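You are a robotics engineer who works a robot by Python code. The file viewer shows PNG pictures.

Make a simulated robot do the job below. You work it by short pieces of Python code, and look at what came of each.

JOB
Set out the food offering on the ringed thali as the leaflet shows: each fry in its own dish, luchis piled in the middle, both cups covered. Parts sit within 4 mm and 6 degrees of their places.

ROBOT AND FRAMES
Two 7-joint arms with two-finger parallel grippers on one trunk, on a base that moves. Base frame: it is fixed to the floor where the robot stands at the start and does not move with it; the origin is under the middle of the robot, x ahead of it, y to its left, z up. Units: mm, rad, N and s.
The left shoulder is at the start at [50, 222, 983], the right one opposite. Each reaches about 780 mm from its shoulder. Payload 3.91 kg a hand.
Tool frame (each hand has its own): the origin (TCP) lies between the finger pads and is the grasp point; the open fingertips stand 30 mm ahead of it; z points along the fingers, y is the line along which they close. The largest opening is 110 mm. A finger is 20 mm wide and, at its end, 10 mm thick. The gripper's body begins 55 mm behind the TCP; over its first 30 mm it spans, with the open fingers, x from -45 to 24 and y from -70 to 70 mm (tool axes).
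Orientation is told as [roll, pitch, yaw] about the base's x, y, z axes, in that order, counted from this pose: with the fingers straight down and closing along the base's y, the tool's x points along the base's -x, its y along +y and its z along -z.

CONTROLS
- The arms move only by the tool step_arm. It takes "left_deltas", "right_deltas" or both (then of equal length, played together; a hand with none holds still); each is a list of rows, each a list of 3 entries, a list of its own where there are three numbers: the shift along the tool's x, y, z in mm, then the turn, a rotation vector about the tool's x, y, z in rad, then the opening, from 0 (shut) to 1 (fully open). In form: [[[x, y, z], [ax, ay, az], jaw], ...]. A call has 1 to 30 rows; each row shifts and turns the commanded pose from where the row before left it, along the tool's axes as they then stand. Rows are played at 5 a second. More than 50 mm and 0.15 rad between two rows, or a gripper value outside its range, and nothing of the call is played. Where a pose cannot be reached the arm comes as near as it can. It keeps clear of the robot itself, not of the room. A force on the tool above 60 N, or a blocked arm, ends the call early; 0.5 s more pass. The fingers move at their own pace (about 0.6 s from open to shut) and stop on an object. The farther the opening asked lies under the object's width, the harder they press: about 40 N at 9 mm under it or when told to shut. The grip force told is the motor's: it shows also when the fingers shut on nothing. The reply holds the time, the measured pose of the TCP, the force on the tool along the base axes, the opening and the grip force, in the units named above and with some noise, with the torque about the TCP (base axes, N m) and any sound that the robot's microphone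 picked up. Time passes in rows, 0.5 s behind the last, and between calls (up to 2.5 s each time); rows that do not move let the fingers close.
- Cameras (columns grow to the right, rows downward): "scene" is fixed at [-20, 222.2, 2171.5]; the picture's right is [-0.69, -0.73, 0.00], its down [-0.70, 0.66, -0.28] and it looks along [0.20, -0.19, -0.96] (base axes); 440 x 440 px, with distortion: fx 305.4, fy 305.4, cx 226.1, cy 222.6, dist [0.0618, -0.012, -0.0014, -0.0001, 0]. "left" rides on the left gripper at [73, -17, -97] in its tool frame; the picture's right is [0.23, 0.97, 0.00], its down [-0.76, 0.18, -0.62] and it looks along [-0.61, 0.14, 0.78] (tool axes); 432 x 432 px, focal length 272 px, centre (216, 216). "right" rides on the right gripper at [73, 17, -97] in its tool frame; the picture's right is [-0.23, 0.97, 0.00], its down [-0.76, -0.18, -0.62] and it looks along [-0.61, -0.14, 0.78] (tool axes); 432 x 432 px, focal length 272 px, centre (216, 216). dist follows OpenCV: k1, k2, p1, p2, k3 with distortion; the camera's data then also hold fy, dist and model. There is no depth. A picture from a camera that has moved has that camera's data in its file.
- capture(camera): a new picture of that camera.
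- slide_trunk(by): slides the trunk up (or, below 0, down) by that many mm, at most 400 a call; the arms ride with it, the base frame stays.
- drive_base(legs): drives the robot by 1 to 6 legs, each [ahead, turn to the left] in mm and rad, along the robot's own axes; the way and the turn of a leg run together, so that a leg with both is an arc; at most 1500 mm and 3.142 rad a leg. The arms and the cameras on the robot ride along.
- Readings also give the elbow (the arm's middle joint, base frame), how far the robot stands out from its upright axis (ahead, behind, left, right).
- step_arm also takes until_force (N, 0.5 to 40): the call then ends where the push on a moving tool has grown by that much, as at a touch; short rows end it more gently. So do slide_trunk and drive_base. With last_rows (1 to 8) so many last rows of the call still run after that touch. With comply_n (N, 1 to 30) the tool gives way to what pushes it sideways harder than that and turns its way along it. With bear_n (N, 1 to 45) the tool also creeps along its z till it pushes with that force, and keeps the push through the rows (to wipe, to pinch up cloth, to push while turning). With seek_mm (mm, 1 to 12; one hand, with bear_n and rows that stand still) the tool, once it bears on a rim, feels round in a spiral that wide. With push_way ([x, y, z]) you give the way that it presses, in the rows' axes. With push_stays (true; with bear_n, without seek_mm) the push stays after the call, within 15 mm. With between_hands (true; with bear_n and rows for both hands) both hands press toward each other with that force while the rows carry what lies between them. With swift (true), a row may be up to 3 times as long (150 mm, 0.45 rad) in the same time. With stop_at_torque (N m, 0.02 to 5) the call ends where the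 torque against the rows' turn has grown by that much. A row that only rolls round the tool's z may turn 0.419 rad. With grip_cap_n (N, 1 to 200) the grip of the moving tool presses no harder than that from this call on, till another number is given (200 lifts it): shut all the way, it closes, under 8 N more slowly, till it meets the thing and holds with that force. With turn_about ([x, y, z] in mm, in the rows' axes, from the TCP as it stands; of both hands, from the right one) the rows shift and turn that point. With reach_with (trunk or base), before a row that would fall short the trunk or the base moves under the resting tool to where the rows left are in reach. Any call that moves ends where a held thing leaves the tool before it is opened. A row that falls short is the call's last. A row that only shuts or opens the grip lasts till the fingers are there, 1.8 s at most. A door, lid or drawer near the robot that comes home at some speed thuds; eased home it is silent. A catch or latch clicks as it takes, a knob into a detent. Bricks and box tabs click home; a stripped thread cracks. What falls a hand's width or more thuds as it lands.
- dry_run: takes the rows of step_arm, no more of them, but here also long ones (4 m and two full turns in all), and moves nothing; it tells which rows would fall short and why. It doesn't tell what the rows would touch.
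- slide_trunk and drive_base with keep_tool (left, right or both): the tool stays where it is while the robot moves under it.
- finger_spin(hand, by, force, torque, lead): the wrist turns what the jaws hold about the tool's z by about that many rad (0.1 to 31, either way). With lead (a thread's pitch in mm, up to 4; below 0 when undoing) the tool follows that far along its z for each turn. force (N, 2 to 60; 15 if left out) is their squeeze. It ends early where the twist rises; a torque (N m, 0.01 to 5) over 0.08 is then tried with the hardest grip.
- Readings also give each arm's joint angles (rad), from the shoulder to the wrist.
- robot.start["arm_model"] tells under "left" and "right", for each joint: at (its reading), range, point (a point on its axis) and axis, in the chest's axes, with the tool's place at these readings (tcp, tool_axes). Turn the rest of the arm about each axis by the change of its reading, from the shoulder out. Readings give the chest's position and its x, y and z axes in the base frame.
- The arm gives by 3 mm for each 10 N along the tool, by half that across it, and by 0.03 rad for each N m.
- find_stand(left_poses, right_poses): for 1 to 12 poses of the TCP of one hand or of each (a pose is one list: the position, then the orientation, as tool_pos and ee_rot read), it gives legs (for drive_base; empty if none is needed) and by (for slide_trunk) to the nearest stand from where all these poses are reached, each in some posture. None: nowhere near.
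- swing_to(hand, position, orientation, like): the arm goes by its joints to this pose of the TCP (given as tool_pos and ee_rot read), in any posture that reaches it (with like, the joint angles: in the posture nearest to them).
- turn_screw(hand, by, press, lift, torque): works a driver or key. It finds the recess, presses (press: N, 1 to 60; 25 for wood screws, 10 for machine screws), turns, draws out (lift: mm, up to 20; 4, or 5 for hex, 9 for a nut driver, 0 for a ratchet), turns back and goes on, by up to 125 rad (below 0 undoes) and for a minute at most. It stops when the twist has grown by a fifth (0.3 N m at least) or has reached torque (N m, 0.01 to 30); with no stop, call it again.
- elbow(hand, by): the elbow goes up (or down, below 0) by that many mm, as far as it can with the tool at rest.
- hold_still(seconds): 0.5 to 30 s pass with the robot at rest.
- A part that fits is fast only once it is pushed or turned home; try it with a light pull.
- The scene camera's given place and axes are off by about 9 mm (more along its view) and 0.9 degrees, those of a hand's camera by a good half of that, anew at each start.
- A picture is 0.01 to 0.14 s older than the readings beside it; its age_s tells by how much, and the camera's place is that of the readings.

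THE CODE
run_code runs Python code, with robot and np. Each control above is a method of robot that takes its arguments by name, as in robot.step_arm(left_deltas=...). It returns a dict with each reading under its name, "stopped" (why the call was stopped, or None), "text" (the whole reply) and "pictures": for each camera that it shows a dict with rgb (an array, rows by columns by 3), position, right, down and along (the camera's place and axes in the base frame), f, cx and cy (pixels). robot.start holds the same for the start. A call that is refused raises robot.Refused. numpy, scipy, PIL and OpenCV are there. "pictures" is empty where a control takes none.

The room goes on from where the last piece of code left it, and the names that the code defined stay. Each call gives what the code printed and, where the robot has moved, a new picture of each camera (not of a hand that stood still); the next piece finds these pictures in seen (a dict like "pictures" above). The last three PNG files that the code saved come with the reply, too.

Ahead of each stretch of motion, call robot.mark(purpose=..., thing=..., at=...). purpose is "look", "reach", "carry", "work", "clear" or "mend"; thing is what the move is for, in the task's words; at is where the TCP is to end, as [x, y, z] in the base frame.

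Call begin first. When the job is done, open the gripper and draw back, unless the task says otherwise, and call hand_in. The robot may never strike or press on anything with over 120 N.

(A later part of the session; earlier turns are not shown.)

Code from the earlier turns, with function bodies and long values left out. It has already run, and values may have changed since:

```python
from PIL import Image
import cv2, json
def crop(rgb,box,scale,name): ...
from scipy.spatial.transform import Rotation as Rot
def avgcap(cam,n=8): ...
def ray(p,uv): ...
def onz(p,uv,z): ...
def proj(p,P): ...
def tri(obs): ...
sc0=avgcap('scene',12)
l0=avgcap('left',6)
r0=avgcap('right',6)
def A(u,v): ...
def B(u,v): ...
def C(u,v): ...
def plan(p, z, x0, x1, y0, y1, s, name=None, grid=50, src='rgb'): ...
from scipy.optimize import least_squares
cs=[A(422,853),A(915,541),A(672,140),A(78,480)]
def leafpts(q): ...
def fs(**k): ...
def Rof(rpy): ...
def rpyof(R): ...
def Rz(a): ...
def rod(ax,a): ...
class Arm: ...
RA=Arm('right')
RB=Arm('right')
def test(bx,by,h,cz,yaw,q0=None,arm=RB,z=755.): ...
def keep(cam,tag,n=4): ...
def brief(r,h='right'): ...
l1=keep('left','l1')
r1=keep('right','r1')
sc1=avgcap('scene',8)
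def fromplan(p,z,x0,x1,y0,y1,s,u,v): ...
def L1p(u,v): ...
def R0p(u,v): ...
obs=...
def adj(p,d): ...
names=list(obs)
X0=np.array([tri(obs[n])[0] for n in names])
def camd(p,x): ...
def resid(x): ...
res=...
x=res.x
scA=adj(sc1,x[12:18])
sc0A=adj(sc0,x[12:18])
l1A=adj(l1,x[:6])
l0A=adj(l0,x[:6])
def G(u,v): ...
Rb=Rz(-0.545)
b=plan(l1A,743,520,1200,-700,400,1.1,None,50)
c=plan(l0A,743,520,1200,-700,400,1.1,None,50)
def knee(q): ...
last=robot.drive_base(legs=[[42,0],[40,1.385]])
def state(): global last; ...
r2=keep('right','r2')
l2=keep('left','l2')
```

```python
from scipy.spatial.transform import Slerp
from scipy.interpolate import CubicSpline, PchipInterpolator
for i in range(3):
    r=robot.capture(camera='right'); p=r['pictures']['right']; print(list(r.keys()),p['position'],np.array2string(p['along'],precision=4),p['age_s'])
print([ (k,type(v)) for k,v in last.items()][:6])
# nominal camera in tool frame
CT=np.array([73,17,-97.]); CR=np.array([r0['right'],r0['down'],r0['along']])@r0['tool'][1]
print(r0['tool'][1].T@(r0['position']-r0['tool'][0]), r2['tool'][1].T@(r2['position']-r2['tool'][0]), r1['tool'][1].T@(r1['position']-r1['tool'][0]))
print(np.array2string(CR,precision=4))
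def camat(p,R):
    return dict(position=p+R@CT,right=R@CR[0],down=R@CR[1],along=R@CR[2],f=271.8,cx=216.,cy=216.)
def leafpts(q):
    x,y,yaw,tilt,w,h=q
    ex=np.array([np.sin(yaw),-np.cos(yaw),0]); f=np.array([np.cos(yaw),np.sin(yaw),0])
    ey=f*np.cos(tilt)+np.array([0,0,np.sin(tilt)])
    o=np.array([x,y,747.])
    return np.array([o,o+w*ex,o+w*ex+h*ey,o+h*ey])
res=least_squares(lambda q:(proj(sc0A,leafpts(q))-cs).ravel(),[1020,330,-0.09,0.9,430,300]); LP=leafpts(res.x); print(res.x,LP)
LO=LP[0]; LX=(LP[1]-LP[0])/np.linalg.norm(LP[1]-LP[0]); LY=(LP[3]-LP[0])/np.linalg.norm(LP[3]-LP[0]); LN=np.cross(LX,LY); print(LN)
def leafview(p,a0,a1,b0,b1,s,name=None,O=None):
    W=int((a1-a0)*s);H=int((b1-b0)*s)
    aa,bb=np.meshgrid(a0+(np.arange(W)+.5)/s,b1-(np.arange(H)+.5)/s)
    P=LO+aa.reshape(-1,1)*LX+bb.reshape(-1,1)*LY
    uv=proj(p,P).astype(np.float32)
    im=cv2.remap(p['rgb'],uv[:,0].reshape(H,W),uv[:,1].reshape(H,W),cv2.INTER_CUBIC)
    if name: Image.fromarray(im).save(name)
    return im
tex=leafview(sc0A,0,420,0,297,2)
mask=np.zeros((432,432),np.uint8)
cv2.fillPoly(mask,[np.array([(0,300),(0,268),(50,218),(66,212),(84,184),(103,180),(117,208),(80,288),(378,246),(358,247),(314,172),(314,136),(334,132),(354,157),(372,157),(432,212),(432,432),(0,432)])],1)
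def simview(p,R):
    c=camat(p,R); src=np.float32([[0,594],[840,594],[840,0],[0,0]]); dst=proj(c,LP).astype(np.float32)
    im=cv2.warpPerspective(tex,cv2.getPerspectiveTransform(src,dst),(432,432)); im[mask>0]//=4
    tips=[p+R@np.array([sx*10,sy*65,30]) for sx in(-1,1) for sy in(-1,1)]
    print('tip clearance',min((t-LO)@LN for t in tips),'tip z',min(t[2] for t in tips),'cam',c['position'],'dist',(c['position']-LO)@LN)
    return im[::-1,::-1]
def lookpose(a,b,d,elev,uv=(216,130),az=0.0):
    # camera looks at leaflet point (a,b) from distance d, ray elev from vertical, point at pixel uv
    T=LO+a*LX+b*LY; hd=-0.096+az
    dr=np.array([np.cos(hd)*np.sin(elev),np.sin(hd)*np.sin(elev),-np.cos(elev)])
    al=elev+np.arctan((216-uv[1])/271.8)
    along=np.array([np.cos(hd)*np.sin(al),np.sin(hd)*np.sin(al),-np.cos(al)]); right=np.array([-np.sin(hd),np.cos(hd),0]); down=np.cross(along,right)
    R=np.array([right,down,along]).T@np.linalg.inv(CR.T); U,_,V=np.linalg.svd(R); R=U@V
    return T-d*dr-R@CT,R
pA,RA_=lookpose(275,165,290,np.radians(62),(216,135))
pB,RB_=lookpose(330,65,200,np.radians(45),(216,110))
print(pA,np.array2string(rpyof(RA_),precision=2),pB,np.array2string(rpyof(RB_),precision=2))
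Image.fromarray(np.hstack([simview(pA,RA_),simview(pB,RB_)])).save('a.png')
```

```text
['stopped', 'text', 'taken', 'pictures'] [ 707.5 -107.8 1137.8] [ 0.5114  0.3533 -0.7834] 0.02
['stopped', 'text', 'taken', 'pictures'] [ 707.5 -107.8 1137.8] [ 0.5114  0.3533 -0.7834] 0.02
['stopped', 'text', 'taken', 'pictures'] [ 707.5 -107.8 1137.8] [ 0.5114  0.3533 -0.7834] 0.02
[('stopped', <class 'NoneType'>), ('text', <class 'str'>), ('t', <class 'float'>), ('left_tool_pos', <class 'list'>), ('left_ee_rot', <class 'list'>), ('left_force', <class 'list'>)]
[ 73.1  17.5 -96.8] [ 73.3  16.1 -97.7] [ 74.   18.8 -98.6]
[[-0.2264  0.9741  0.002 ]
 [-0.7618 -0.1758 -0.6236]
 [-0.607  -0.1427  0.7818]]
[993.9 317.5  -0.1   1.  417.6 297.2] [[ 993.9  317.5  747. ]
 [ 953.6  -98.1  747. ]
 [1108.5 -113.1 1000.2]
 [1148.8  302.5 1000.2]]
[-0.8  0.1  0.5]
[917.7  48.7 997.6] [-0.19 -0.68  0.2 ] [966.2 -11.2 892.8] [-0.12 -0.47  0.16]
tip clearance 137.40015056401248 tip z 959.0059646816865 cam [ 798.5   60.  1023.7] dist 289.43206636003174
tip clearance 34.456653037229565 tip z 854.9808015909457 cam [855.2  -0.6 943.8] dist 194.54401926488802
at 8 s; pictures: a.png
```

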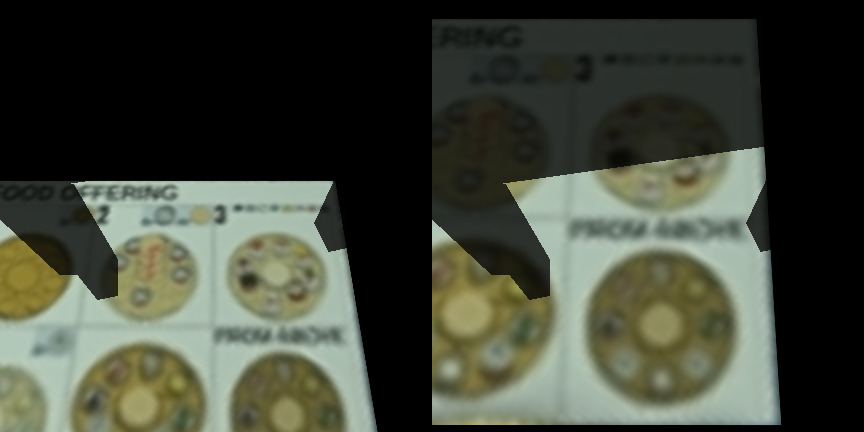

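```python
def path_rows(way,start=None,vmax=45.,wmax=0.14,ease=True,round_mm=40.,jaw0=None,minrows=1):
    """way: list of (p,R,jaw); corners are rounded; returns rows and the poses"""
    p0,Rs=state() if start is None else start
    j0=JAW if jaw0 is None else jaw0
    Ps=[np.array(p0,float)]+[np.array(w[0],float) for w in way]; Rl=[Rs]+[w[1] for w in way]; Js=[j0]+[w[2] for w in way]
    rots=Rot.from_matrix(np.array(Rl))
    L=[max(np.linalg.norm(Ps[i+1]-Ps[i]),(rots[i].inv()*rots[i+1]).magnitude()*vmax/wmax,1e-3) for i in range(len(way))]
    s=np.r_[0,np.cumsum(L)]; N=600; ss=np.linspace(0,s[-1],N)
    P=np.stack([np.interp(ss,s,np.array(Ps)[:,k]) for k in range(3)],1)
    Q=Slerp(s,rots)(np.clip(ss,0,s[-1])).as_quat()
    for i in range(1,N):
        if Q[i]@Q[i-1]<0: Q[i]*=-1
    J=np.interp(ss,s,Js)
    if len(way)>1 and round_mm>0:
        k=int(min(N//3,round_mm/(s[-1]/N))); 
        if k>1:
            ker=np.hanning(2*k+1); ker/=ker.sum()
            def sm(X):
                Xp=np.vstack([2*X[0]-X[k:0:-1],X,2*X[-1]-X[-2:-k-2:-1]])
                return np.stack([np.convolve(Xp[:,c],ker,'valid') for c in range(X.shape[1])],1)
            P=sm(P); Q=sm(Q)
    Rr=Rot.from_quat(Q)
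    d=np.maximum(np.linalg.norm(np.diff(P,axis=0),axis=1),(Rr[:-1].inv()*Rr[1:]).magnitude()*vmax/wmax)+1e-9
    c=np.r_[0,np.cumsum(d)]; T=c[-1]
    n=max(minrows,1)
    while True:
        w=np.minimum(1,np.minimum((np.arange(n)+1)/2.5,(n-np.arange(n))/3.0)) if ease else np.ones(n)
        st=w/w.sum()*T
        if st.max()<=vmax: break
        n+=1
    cs_=np.clip(np.cumsum(st),0,T); idx=np.interp(cs_,c,np.arange(N))
    sl=Slerp(np.arange(N),Rr)
    rows=[];poses=[];pp=Ps[0];Rp=Rs
    for t in idx:
        pn=np.array([np.interp(t,np.arange(N),P[:,k]) for k in range(3)]); Rn=sl(min(t,N-1)).as_matrix(); j=float(np.clip(np.interp(t,np.arange(N),J),0,1))
        rows.append([(Rp.T@(pn-pp)).tolist(),Rot.from_matrix(Rp.T@Rn).as_rotvec().tolist(),j]); poses.append((pn,Rn)); pp,Rp=pn,Rn
    return rows,poses
JAW=1.0
def play(rows,**k):
    global last,JAW
    for i in range(0,len(rows),30):
        last=robot.step_arm(right_deltas=rows[i:i+30],**k); JAW=rows[min(i+30,len(rows))-1][2]
        if last['stopped']: break
    brief(last)
    extra=[l for l in last['text'].split('\n') if not l.startswith(('t:','left_','right_','trunk travel','robot x','stands out','chest '))]
    if extra: print('   ',extra)
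    return last
def dry(rows):
    print(len(rows),'rows:',robot.dry_run(right_deltas=rows[:30])['text'])
pA,RA_=lookpose(258,140,300,np.radians(58),(216,138))
pB,RB_=lookpose(330,68,205,np.radians(46),(216,112))
print(pA,np.array2string(rpyof(RA_),precision=2),pB,np.array2string(rpyof(RB_),precision=2))
Image.fromarray(np.hstack([simview(pA,RA_),simview(pB,RB_)])).save('a.png')
rows,_=path_rows([(pA,RA_,1),(pB,RB_,1)],round_mm=0); dry(rows)
for n,(x,y) in (('farleft',(897,180)),('left',(825,218))):
    rows,_=path_rows([(pB,RB_,1),([x,y,850],Rof([0,0,-1.2]),1),([x,y,780],Rof([0,0,-1.2]),1)],round_mm=0); dry(rows)
```

```text
[905.5  67.  989.7] [-0.16 -0.6   0.18] [962.3 -10.8 897.6] [-0.12 -0.48  0.16]
tip clearance 144.11500544448944 tip z 951.1373179842324 cam [ 788.7   78.1 1025.2] dist 299.99213107840956
tip clearance 40.35742516678345 tip z 859.6716693628754 cam [850.7  -0.2 947.3] dist 200.20721837101698
12 rows: every row is in reach
20 rows: right hand would fall short: row 13, 14, 15, 16, 17, 18, 19 (row 13: joint 1, 2 at its end (1 is at the shoulder); short by 11.0 mm and 0.07 rad; another posture of the arm reaches the last pose; with reach_with the robot looks for a place from which the rows are in reach)
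20 rows: right hand would fall short: row 13, 14, 15, 16, 17, 18, 19 (row 13: joint 1, 2 at its end (1 is at the shoulder); short by 23.0 mm and 0.122 rad; another posture of the arm reaches the last pose; with reach_with the robot looks for a place from which the rows are in reach)
at 8 s; pictures: scene, a.png
```

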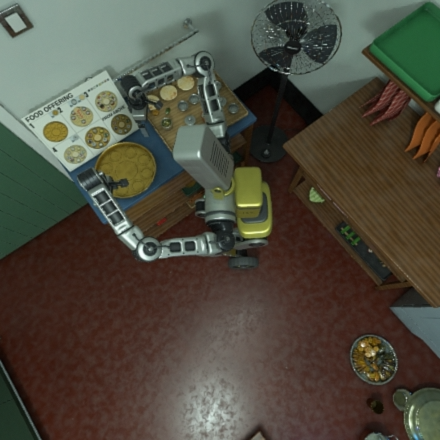

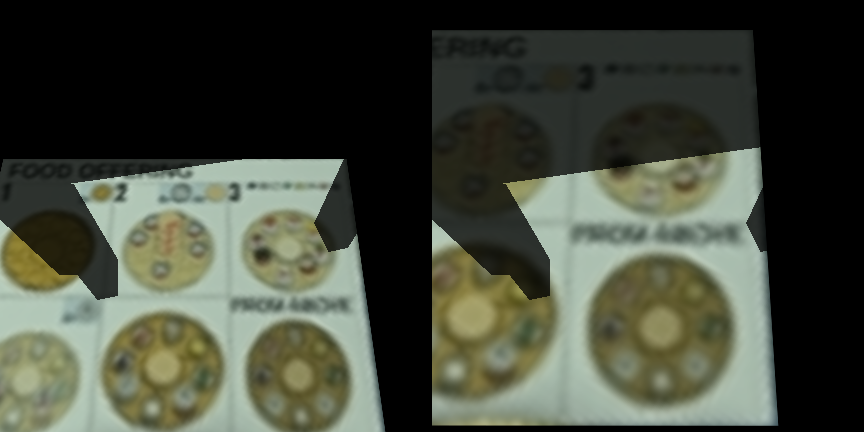

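```python
def chest():
    return np.array(last['chest position']),np.array(last['chest axes']).T
def ikw(p,R,q0,arm=RB,**k):
    c,Rc=chest(); q,ep,er,el=arm.ik(Rc.T@(np.array(p)-c),Rc.T@R,q0,**k); return q,ep,er,Rc@el+c
def fkw(q):
    c,Rc=chest(); P,Rr,pts,_=RA.fk(q); return Rc@P+c,Rc@Rr,pts@Rc.T+c
pA,RA_=lookpose(266,140,305,np.radians(58),(216,138))
qn=np.array(last['right_joint angles']); print(fkw(qn)[0])
for q0 in ([1.4,0.8,-1.5,1.5,-1.7,1.0,-1],[0.9,0.7,-0.9,1.6,-1.7,1.0,-1],[0.5,0.7,-0.5,1.6,-1.7,1.0,-1],[1.7,0.9,-1.9,1.6,-1.0,1.0,-1]):
    q,ep,er,el=ikw(pA,RA_,q0,k=0.0); print(np.array2string(q,precision=2),ep,er,el)
    for t in np.linspace(0,1,7)[1:-1]:
        P,Rr,pts=fkw(qn+(q-qn)*t)
        tips=[P+Rr@np.array([sx*10,sy*65,30]) for sx in(-1,1) for sy in(-1,1)]
        print('    ',P,np.array2string(rpyof(Rr),precision=2),'clear %.0f'%min((t-LO)@LN for t in tips),'elbow',pts[3])
```

```text
[ 767.5  -63.8 1041.5]
[ 2.    0.76 -1.66  1.53 -1.9   1.83 -1.81] 2.6860606544066303e-13 6.823809457274274e-16 [ 786.9 -210.8 1078.5]
     [ 843.5 -153.5 1028. ] [ 0.12 -0.09  0.41] clear 182 elbow [ 701.8 -416.3 1119.1]
     [ 885.1 -191.8  968.3] [ 0.24 -0.03  0.15] clear 122 elbow [ 715.  -441.1 1042.4]
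     [ 903.8 -157.3  907.5] [0.27 0.05 0.07] clear 83 elbow [ 746.2 -413.   981.4]
     [906.2 -77.3 885.2] [0.19 0.01 0.09] clear 75 elbow [ 781.6 -347.8  964.4]
     [901.8   4.7 913.3] [ 0.04 -0.2   0.14] clear 98 elbow [ 801.1 -271.6 1000.7]
[ 1.77  0.75 -1.31  1.53 -2.11  2.   -1.89] 3.12724581928027e-13 5.698192433423312e-16 [ 796.4 -195.9 1033.9]
     [ 844.6 -152.7 1031.1] [ 0.08 -0.1   0.45] clear 182 elbow [ 705.  -412.5 1119.4]
     [ 889.6 -198.4  976.8] [ 0.17 -0.07  0.18] clear 121 elbow [ 717.8 -437.7 1043.9]
     [ 913.8 -177.   916.9] [ 0.19 -0.02  0.08] clear 77 elbow [ 746.1 -413.2  979.5]
     [ 922.4 -104.6  890.7] [ 0.13 -0.05  0.08] clear 63 elbow [ 779.4 -350.2  951.4]
     [917.9 -16.  915.9] [ 0.   -0.24  0.12] clear 85 elbow [ 801.5 -270.   971.4]
[ 1.75  0.75 -1.29  1.53 -2.12  2.01 -1.89] 0.06363043824681572 0.0003350866569192718 [ 796.8 -194.6 1030.8]
     [ 844.8 -152.6 1031.3] [ 0.07 -0.1   0.45] clear 182 elbow [ 705.3 -412.2 1119.3]
     [ 890.  -198.8  977.2] [ 0.17 -0.08  0.19] clear 121 elbow [ 718.1 -437.4 1043.8]
     [ 914.5 -178.   917.4] [ 0.19 -0.02  0.08] clear 77 elbow [ 746.2 -413.   979.1]
     [ 923.5 -106.   891. ] [ 0.12 -0.05  0.08] clear 62 elbow [ 779.3 -350.1  950.4]
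     [918.9 -17.1 916. ] [ 0.   -0.24  0.12] clear 84 elbow [ 801.5 -269.5  969.3]
[ 2.26  0.71 -2.05  1.53 -1.68  1.63 -1.76] 2.387531968608385e-13 2.0401250704375192e-16 [ 765.4 -217.4 1128.6]
     [ 843.3 -153.5 1022.1] [ 0.17 -0.07  0.38] clear 179 elbow [ 699.9 -421.1 1115.4]
     [ 880.4 -178.7  954.5] [0.33 0.03 0.14] clear 121 elbow [ 715.6 -442.7 1034.4]
     [ 889.7 -123.7  893.7] [0.37 0.13 0.1 ] clear 91 elbow [ 751.3 -405.8  977.5]
     [880.7 -34.4 876.9] [0.28 0.09 0.15] clear 94 elbow [ 787.3 -333.9  976.2]
     [877.2  36.  907.1] [ 0.08 -0.16  0.19] clear 115 elbow [ 798.3 -261.4 1034.3]
at 8 s; pictures: none, as the robot has not moved
```

```python
def shot(tag,n=5):
    p=keep('right',tag,n); p['tool']=state(); p['w']=last['right_width']; return p
robot.mark(purpose='look',thing='leaflet',at=np.round(pA).tolist())
q,ep,er,el=ikw(pA,RA_,[1.55,0.85,-1.7,1.55,-1.4,1.0,-1],k=0.0); print(np.array2string(q,precision=2),el)
try:
    last=robot.swing_to(hand='right',position=pA.tolist(),orientation=rpyof(RA_).tolist(),like=q.tolist())
    print(last['text'])
    rA=shot('A',8)
    leafview(rA,0,420,0,297,3,'a.png')
except robot.Refused as e: print('refused',e)
```

```text
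[ 2.13  0.75 -1.85  1.53 -1.8   1.74 -1.78] [ 778.3 -215.3 1102.1]
t: 12.6
left_tool_pos: [566.3, 260.9, 1067.1]
left_ee_rot: [0.001, 0.001, 0.837]
left_force: [0.7, 0.1, 0.1]
left_moment: [-0.02, -0.01, -0.01]
left_width: 110.1
left_finger_force: 0.1
left_joint angles: [2.084, 0.243, -1.435, 1.127, -1.201, 2.0, -2.142]
left_elbow: [308.4, 285.5, 1129.1]
right_tool_pos: [900.0, 59.8, 992.1]
right_ee_rot: [-0.162, -0.598, 0.184]
right_force: [-0.5, -0.2, 0.5]
right_moment: [0.0, -0.02, -0.01]
right_width: 110.0
right_finger_force: 0.0
right_joint angles: [2.103, 0.747, -1.808, 1.529, -1.817, 1.765, -1.784]
right_elbow: [781.7, -213.7, 1094.1]
trunk travel left (down, up): [-225.0, 257.0]
robot x, y, heading: [308.9, -124.3, 0.838]
stands out: [595.0, 293.0, 342.0, 479.0]
chest position: [307.8, -125.9, 983.5]
chest axes: [[0.6699, 0.7424, 0.0], [-0.7424, 0.6699, 0.0], [0.0, 0.0, 1.0]]
at 13 s; pictures: scene, right, a.png
```

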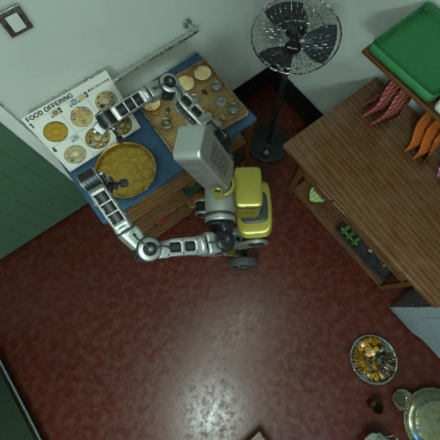

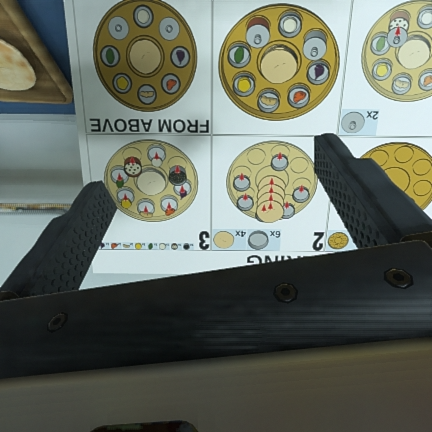

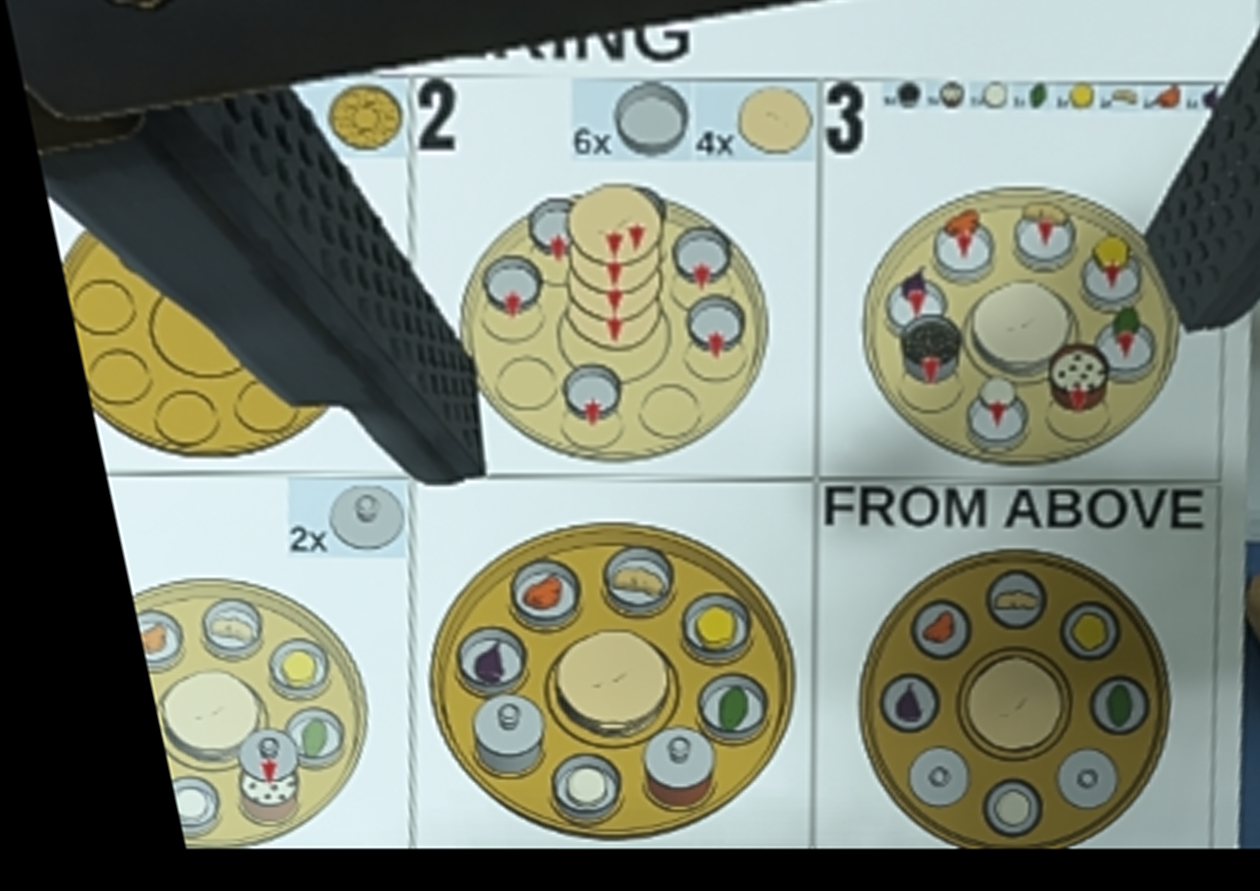

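```python
leafview(rA,135,420,0,135,4.5,'a.png')
leafview(rA,270,420,135,275,7,'b.png')
pB,RB_=lookpose(332,66,200,np.radians(48),(216,112))
simview(pB,RB_)
rows,_=path_rows([(pB,RB_,1)]); dry(rows)
robot.mark(purpose='look',thing='leaflet, view from above',at=np.round(pB).tolist())
play(rows)
rB=shot('B',10)
leafview(rB,280,400,0,120,9,'c.png')
```

```text
tip clearance 37.734289655242996 tip z 853.0967767721322 cam [848.3  -2.  937. ] dist 196.7055955674957
5 rows: every row is in reach
t 13.9 stopped None | pos [962.1, -13.0, 891.1] rot [-0.128, -0.516, 0.166] F [-0.7, 0.2, -0.2] w 110.0 gf 0.0
   q [1.957, 1.031, -1.868, 1.609, -1.904, 1.548, -1.888] chest [307.9, -125.9, 983.5] elbow [796.0, -282.4, 1045.3]
    ["right joints allow a turn about the tool's z of: [4.887, -1.047]"]
at 14 s; pictures: scene, right, a.png, b.png, c.png
```

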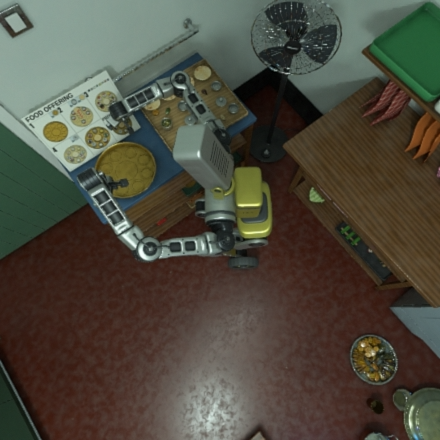

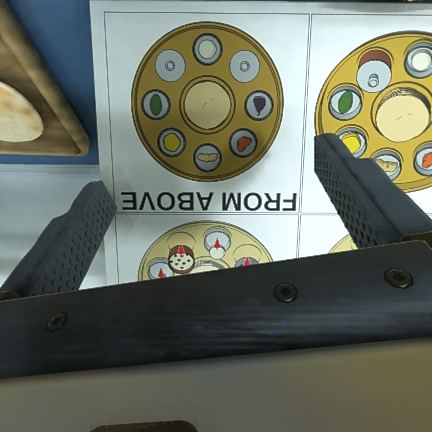

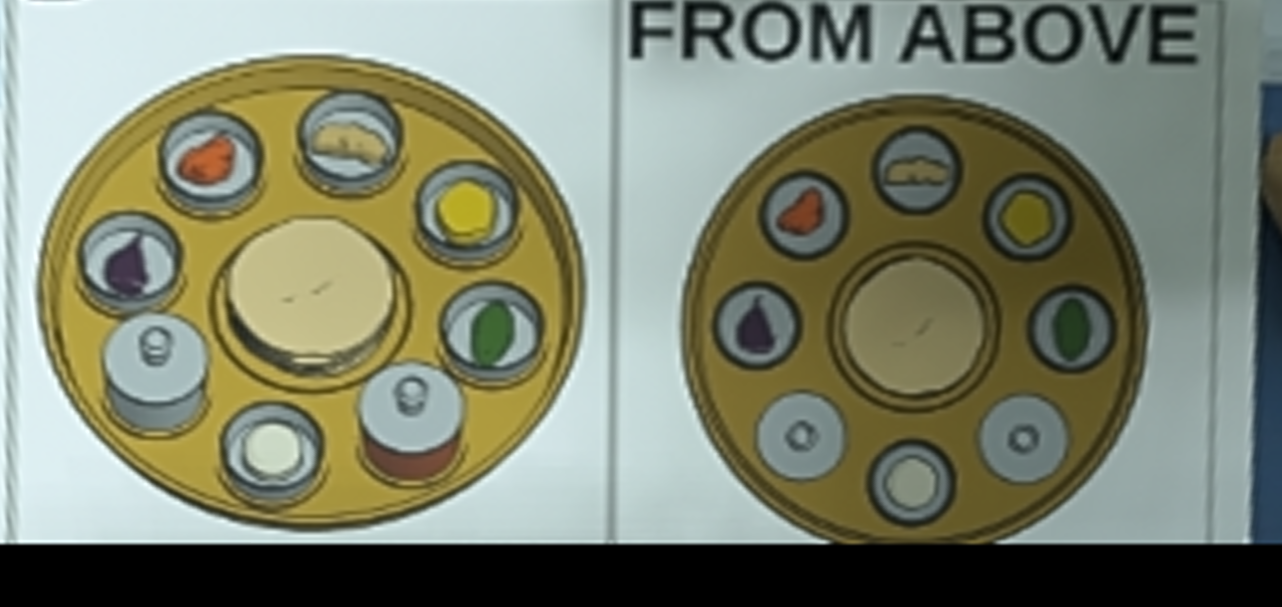

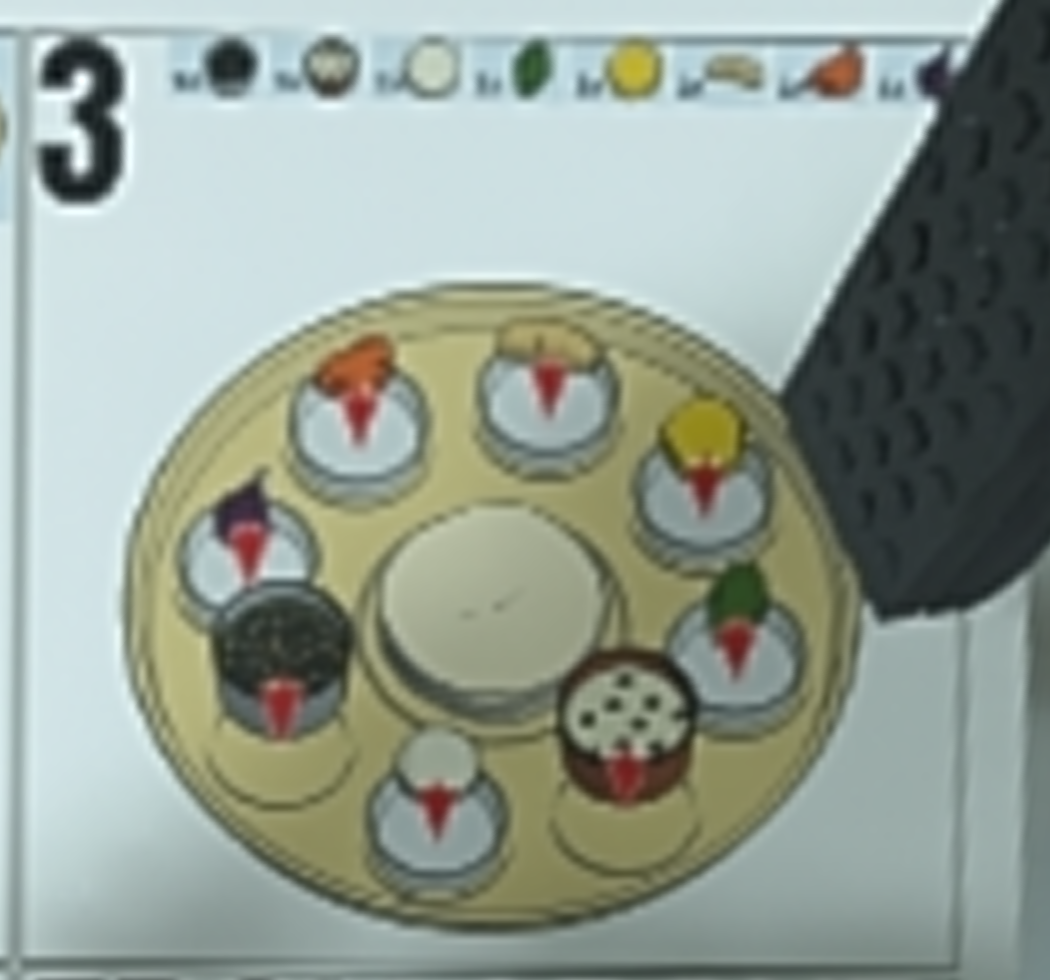

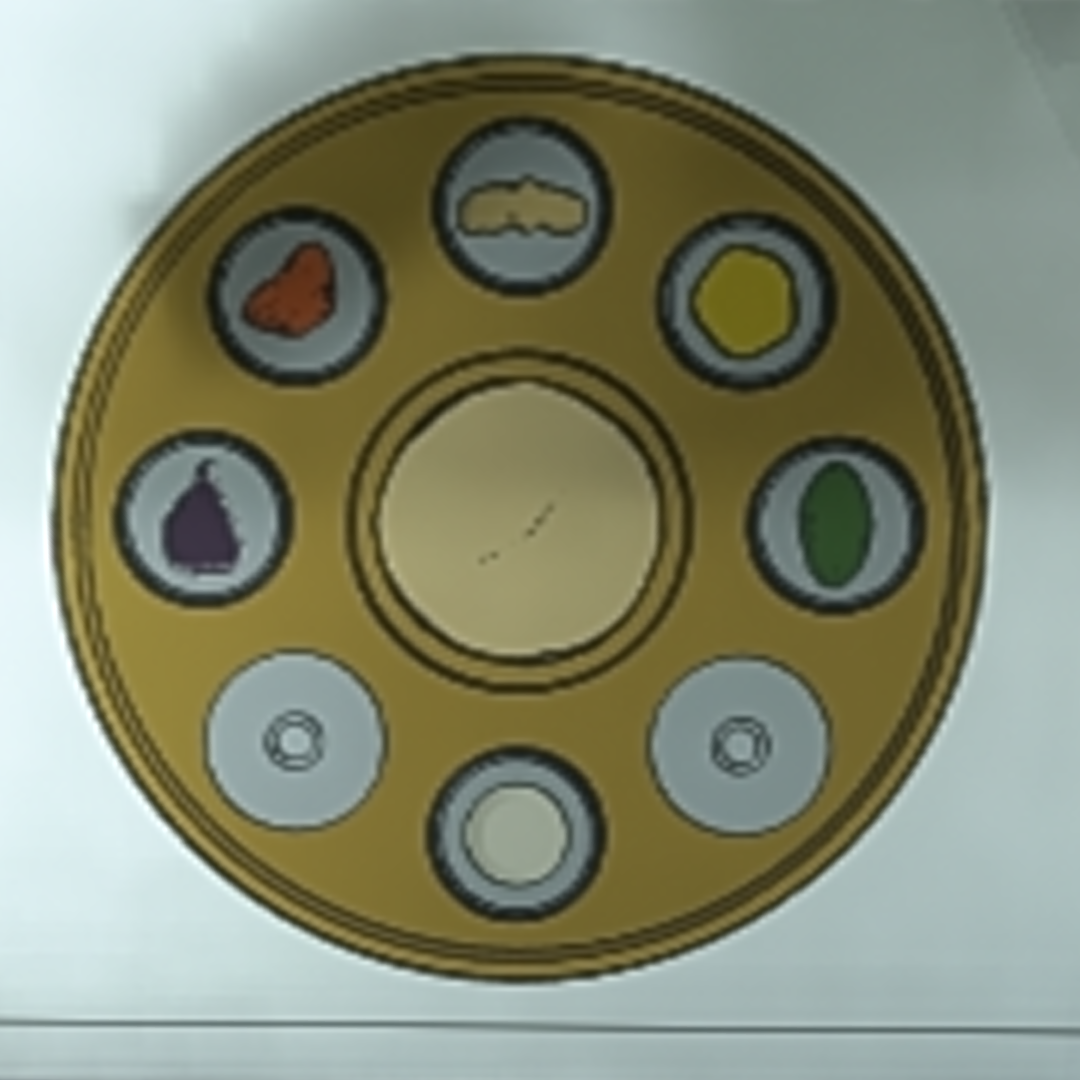

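```python
for p in (r0,r1,r2,rA,rB):
    Rt=p['tool'][1]; print(p['tag'],Rt.T@(p['position']-p['tool'][0]),np.array2string(np.array([p['right'],p['along']])@Rt,precision=4).replace('\n',''))
rows,_=path_rows([([890,-140,945],Rof([0,0,-1.2]),1)]); dry(rows)
robot.mark(purpose='reach',thing='dish',at=[897,-338,790])
play(rows)
rC=shot('C',6)
plan(rC,755,600,1130,-640,-60,2,'a.png',50)
```

```text
r0 [ 73.1  17.5 -96.8] [[-0.2264  0.9741  0.002 ] [-0.607  -0.1427  0.7818]]
r1 [ 74.   18.8 -98.6] [[-0.2276  0.9737  0.0043] [-0.6062 -0.1451  0.7821]]
r2 [ 73.3  16.1 -97.7] [[-0.2265  0.974   0.0026] [-0.6051 -0.1428  0.7833]]
A [ 71.7  15.7 -96.6] [[-0.229   0.9735 -0.0002] [-0.6077 -0.1428  0.7813]]
B [ 73.1  16.9 -97. ] [[-0.2272  0.9738 -0.0012] [-0.6093 -0.1411  0.7803]]
12 rows: every row is in reach
t 16.7 stopped None | pos [890.4, -140.0, 943.6] rot [0.004, 0.004, -1.201] F [-1.2, 0.0, 0.0] w 110.0 gf 0.1
   q [2.117, 1.361, -1.703, 1.667, -1.414, 1.951, -0.775] chest [307.0, -125.7, 982.5] elbow [766.3, -374.0, 1021.0]
    ["right joints allow a turn about the tool's z of: [3.665, -2.094]"]
at 17 s; pictures: scene, right, a.png
```

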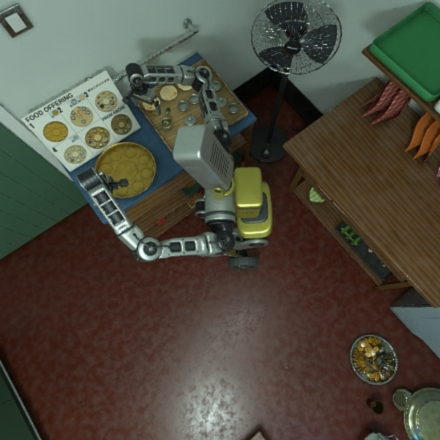

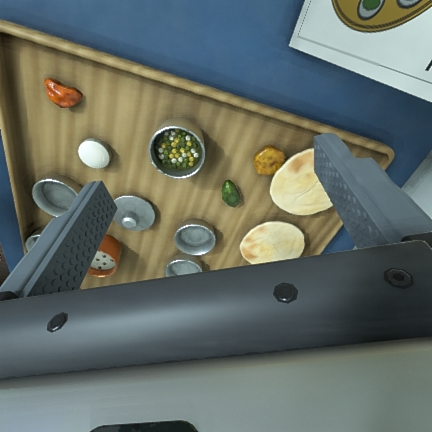

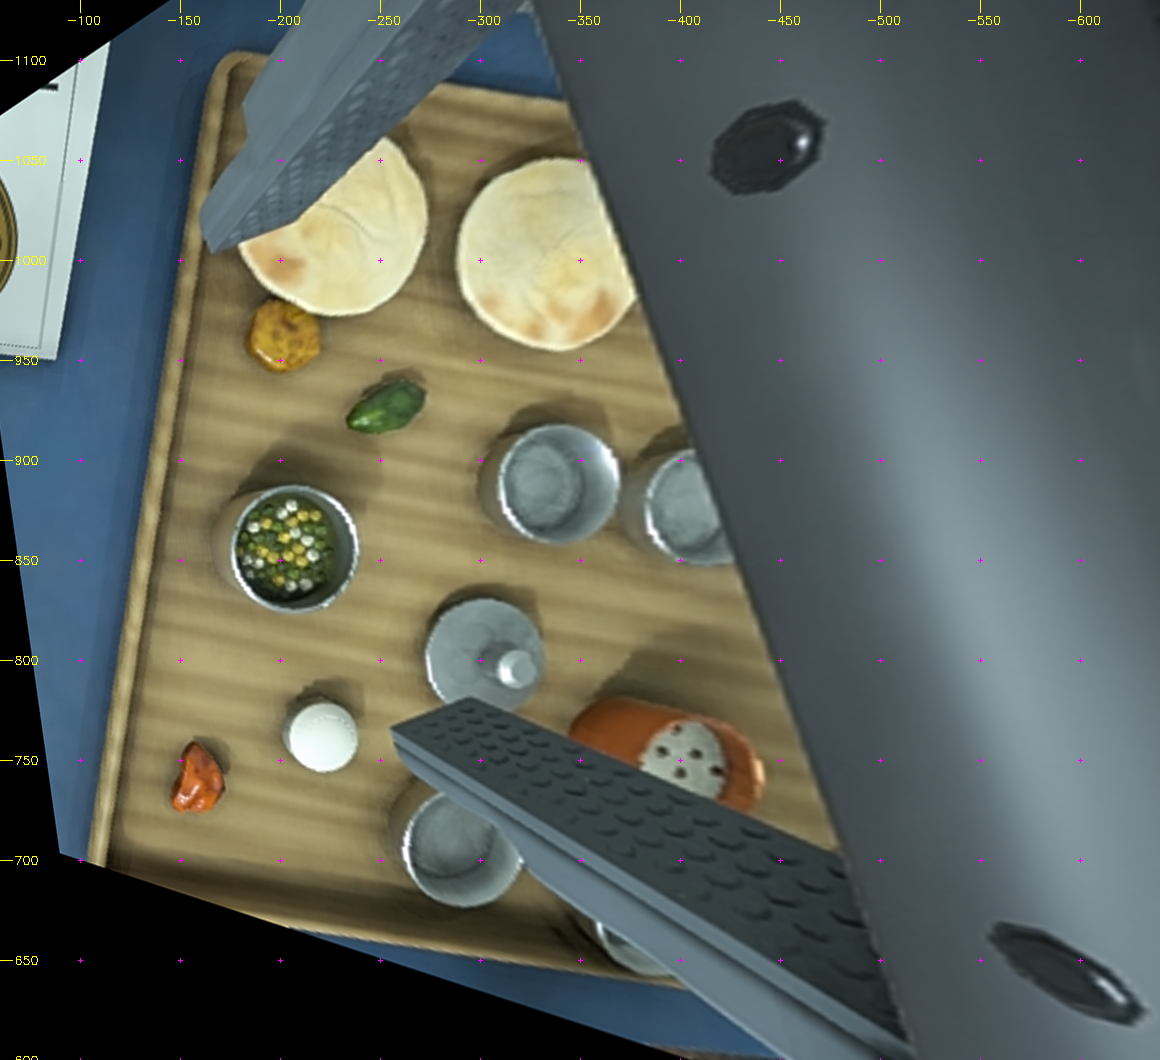

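```python
rows,_=path_rows([([890,-332,860],Rof([0,0,-1.67]),74/110)]); dry(rows)
play(rows)
rD=shot('D',6)
plan(rD,765,720,1060,-560,-230,3,'a.png',50)
crop(rD['rgb'],(0,0,432,320),2.8,'b.png')
```

```text
7 rows: every row is in reach
t 18.8 stopped None | pos [890.3, -334.5, 861.0] rot [-0.002, 0.001, -1.667] F [-0.7, 0.4, 0.1] w 73.8 gf 0.0
   q [1.852, 1.92, -1.531, 1.77, -1.606, 1.892, -0.794] chest [307.1, -125.7, 983.8] elbow [666.3, -486.5, 962.0]
    ["right joints allow a turn about the tool's z of: [3.665, -2.094]"]
at 19 s; pictures: scene, right, a.png, b.png
```

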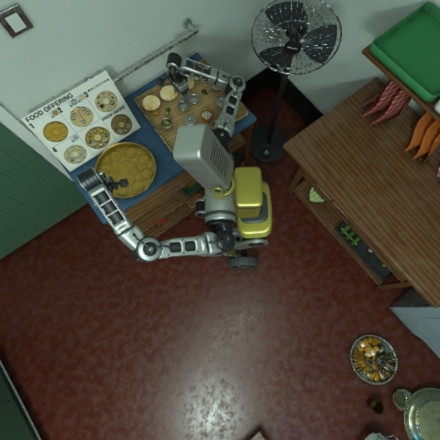

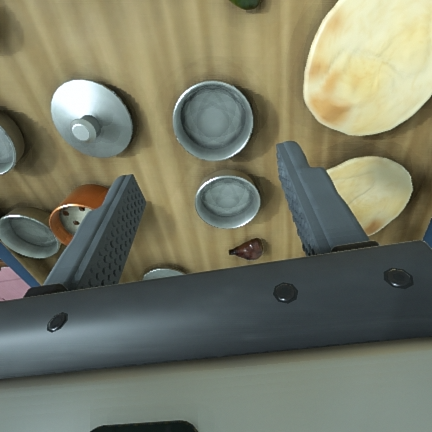

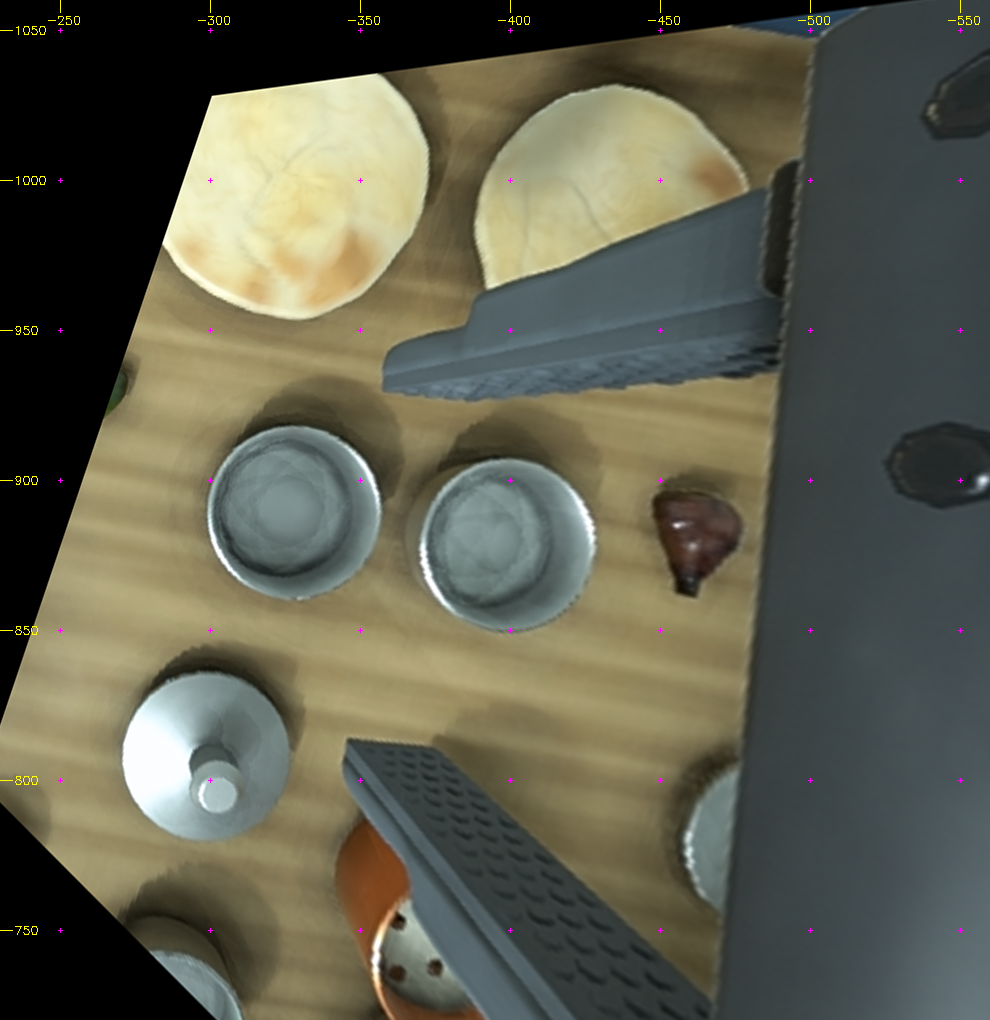

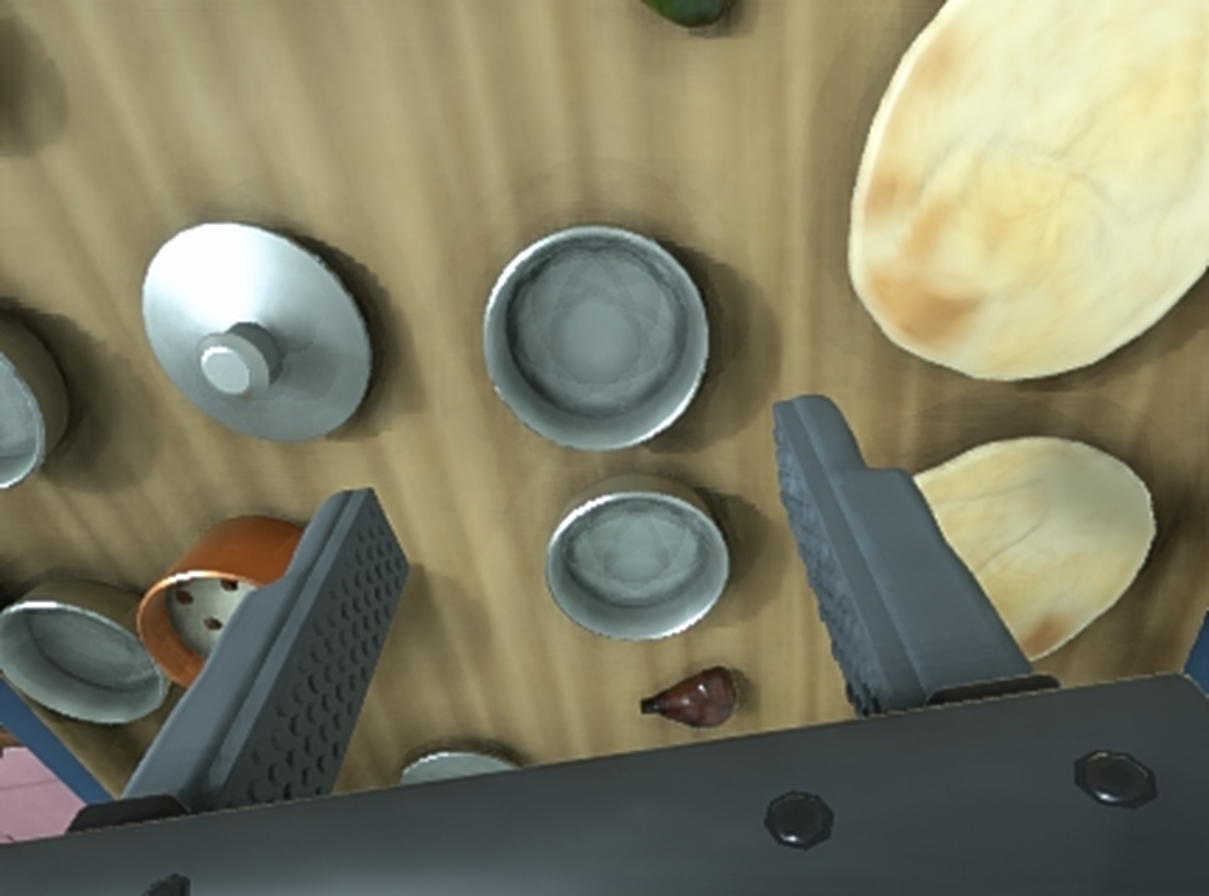

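```python
from scipy.ndimage import map_coordinates, gaussian_filter, gaussian_filter1d
np.set_printoptions(precision=2,suppress=True,linewidth=150)
# nominal mount, exact form
al=-CT/np.linalg.norm(CT); rt=np.array([-17,73,0.]); rt/=np.linalg.norm(rt); CR=np.array([rt,np.cross(al,rt),al]); print(np.array2string(CR,precision=4))
acc=np.mean([np.array([p['right'],p['down'],p['along']])@p['tool'][1] for p in (r0,r1,r2,rA,rB,rC,rD)],0); print(np.array2string(acc,precision=4))
U,_,V=np.linalg.svd(acc); CR=U@V
def toolof(p):
    Rc=np.array([p['right'],p['down'],p['along']]); U,_,V=np.linalg.svd(Rc.T@CR); Rt=U@V
    return p['position']-Rt@CT,Rt
for p in (rA,rB,rC,rD): t=toolof(p); print(p['tag'],t[0],np.array2string(rpyof(t[1]),precision=4),p['tool'][0])
print(pA,np.array2string(rpyof(RA_),precision=4),pB,np.array2string(rpyof(RB_),precision=4))
HE=np.zeros(6)
def cal(p,he=None,dp=None):
    he=HE if he is None else he
    Rt=p.get('Rt'); 
    if Rt is None: Rt=p['Rt']=toolof(p)[1]
    dp=p.get('dp',np.zeros(6)) if dp is None else dp
    dR=Rot.from_rotvec(Rt@he[3:6]+dp[3:6]).as_matrix()
    q=dict(p); q['position']=p['position']+Rt@he[:3]+dp[:3]
    for k in('right','down','along'): q[k]=dR@p[k]
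    return q
def chroma(p):
    f=p['rgbf']; return (f[...,0]-f[...,2])/(f[...,0]+f[...,2]+30)
def lum(p): return p['rgbf'].mean(2)
def fmask(p):
    # robot's own parts in the picture
    w=p.get('w',110.); m=np.zeros((432,432),np.uint8); c=camat(np.zeros(3),np.eye(3))
    for s in(-1,1):
        for (z0,z1,t0,t1,h) in((32,8,12,14,12),(10,-55,19,30,14)):
            pts=[[sx*h,s*(w/2+dy),z] for sx in(-1,1) for z,t in((z0,t0),(z1,t1)) for dy in(-1.5,t)]
            cv2.fillConvexPoly(m,cv2.convexHull(np.round(proj(c,pts)).astype(np.int32)),1)
    cv2.fillPoly(m,[np.array([(0,296),(432,236),(432,432),(0,432)])],1)
    return cv2.dilate(m,np.ones((5,5),np.uint8))
def circ(c,r,a): return np.stack([c[0]+r*np.cos(a),c[1]+r*np.sin(a),np.full(len(a),c[2])],1)
def edges(p,c,r,img,mode='up',span=4.,n=72,thr=0.,usemask=True,arc=None):
    """mode up: value grows outward; down; ridge: dark line"""
    q=cal(p); a=np.linspace(0,2*np.pi,n,endpoint=False) if arc is None else np.linspace(arc[0],arc[1],n)
    u0=proj(q,circ(c,r,a)); u1=proj(q,circ(c,r,a+1e-3)); t=u1-u0; t/=np.linalg.norm(t,axis=1,keepdims=True); nr=np.stack([t[:,1],-t[:,0]],1)
    sg=np.sign(((proj(q,circ(c,r+1,a))-u0)*nr).sum(1)); nr*=sg[:,None]
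    s=np.arange(-span-1.5,span+1.51,0.1); m=fmask(p) if usemask else np.zeros((432,432)); out=[]
    for i in range(len(a)):
        pts=u0[i]+s[:,None]*nr[i]
        if pts.min()<1 or pts.max()>430: continue
        if m[np.round(pts[:,1]).astype(int),np.round(pts[:,0]).astype(int)].any(): continue
        v=np.mean([map_coordinates(img,[pts[:,1]+k*t[i,1],pts[:,0]+k*t[i,0]],order=1) for k in(-1,0,1)],0)
        g={'up':lambda:gaussian_filter1d(v,6,order=1)*10,'down':lambda:-gaussian_filter1d(v,6,order=1)*10,'ridge':lambda:gaussian_filter1d(v,7,order=2)*100}[mode]()
        g[:15]=-9e9;g[-15:]=-9e9; j=np.argmax(g)
        if g[j]>thr and 15<j<len(s)-16: out.append(pts[j])
    return np.array(out).reshape(-1,2)
def fitcirc(q,E,z,r=None):
    P=np.atleast_2d(onz(q,E,z))[:,:2]; c0=P.mean(0)
    f=(lambda x:np.linalg.norm(P-x[:2],axis=1)-(x[2] if r is None else r))
    res=least_squares(f,np.r_[c0,np.linalg.norm(P-c0,axis=1).mean()],loss='soft_l1',f_scale=0.3)
    return np.array([res.x[0],res.x[1],z]),(res.x[2] if r is None else r),np.median(np.abs(res.fun))
def track(p,c,r,img,mode='up',spans=(7,3,2),fixr=None,**k):
    c=np.array(c,float)
    for sp in spans:
        E=edges(p,c,r,img,mode,sp,**k)
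        if len(E)<6: return E,c,r,9
        c,r,e=fitcirc(cal(p),E,c[2],fixr)
    return E,c,r,e
def show(p,Es,name,s=3,box=(0,0,432,310),circs=()):
    im=np.array(Image.fromarray(p['rgb']).resize((432*s,432*s),Image.BICUBIC))
    for E in Es:
        for u,v in np.reshape(E,(-1,2)): cv2.circle(im,(int((u+.5)*s),int((v+.5)*s)),1,(255,0,0),-1)
    for c,r in circs:
        uv=proj(cal(p),circ(c,r,np.linspace(0,6.283,48)))
        for u,v in uv: cv2.circle(im,(int((u+.5)*s),int((v+.5)*s)),1,(0,255,255),-1)
    Image.fromarray(im[box[1]*s:box[3]*s,box[0]*s:box[2]*s]).save(name)
CO={}  # circle observations: name -> list of (pic, edge points)
def addc(name,p,c,r,img=None,mode='up',**k):
    E,c2,r2_,e=track(p,c,r,chroma(p) if img is None else img,mode,**k)
    print(name,p['tag'],len(E),c2,'r %.2f e %.2f'%(r2_,e))
    if len(E)>=10:
        CO[name]=[o for o in CO.get(name,[]) if o[0] is not p]+[(p,E)]
    return E
EsD=[addc('D1',rD,[889,-328,765],29,thr=.015),addc('D2',rD,[878,-399,765],29,thr=.015),addc('lidA',rD,[808,-299,765],28,thr=.015)]
EsC=[addc('D1',rC,[888,-339,755],30,thr=.015),addc('D2',rC,[877,-413,755],30,thr=.015),addc('lidA',rC,[802,-302,755],29,thr=.015),addc('cupS',rC,[856,-207,755],32,thr=.015,mode='up',spans=(3,2)),addc('D4',rC,[706,-291,755],30,thr=.015)]
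show(rD,EsD,'a.png');show(rC,EsC,'b.png')
plan(cal(r2),745,640,1100,-330,300,2,'c.png',50)
```

```text
[[-0.2268  0.9739  0.    ]
 [-0.7707 -0.1795 -0.6114]
 [-0.5955 -0.1387  0.7913]]
[[-0.2273  0.9738  0.0008]
 [-0.7612 -0.1771 -0.6239]
 [-0.6075 -0.1424  0.7815]]
A [901.42  58.6  992.7 ] [-0.1601 -0.5989  0.182 ] [900.   59.8 992.1]
B [962.12 -12.89 891.24] [-0.1267 -0.5182  0.1664] [962.1 -13.  891.1]
C [ 890.56 -140.1   945.91] [ 0.007   0.0051 -1.2014] [ 890.4 -140.   943.6]
D [ 890.51 -332.88  862.62] [-0.0019 -0.0026 -1.6663] [ 890.3 -334.5  861. ]
[900.54  59.42 992.31] [-0.1578 -0.6006  0.1819] [961.52 -12.73 891.24] [-0.1299 -0.5152  0.1672]
D1 D 72 [ 889.32 -328.11  765.  ] r 29.34 e 0.16
D2 D 72 [ 878.43 -399.14  765.  ] r 29.33 e 0.21
lidA D 72 [ 807.96 -298.71  765.  ] r 28.37 e 0.10
D1 C 72 [ 887.96 -339.2   755.  ] r 30.94 e 0.33
D2 C 3 [ 877. -413.  755.] r 30.00 e 9.00
lidA C 38 [ 801.47 -302.07  755.  ] r 30.04 e 0.14
cupS C 72 [ 855.34 -207.5   755.  ] r 32.67 e 0.22
D4 C 43 [ 706.21 -291.93  755.  ] r 30.68 e 0.32
at 19 s; pictures: a.png, b.png, c.png
```

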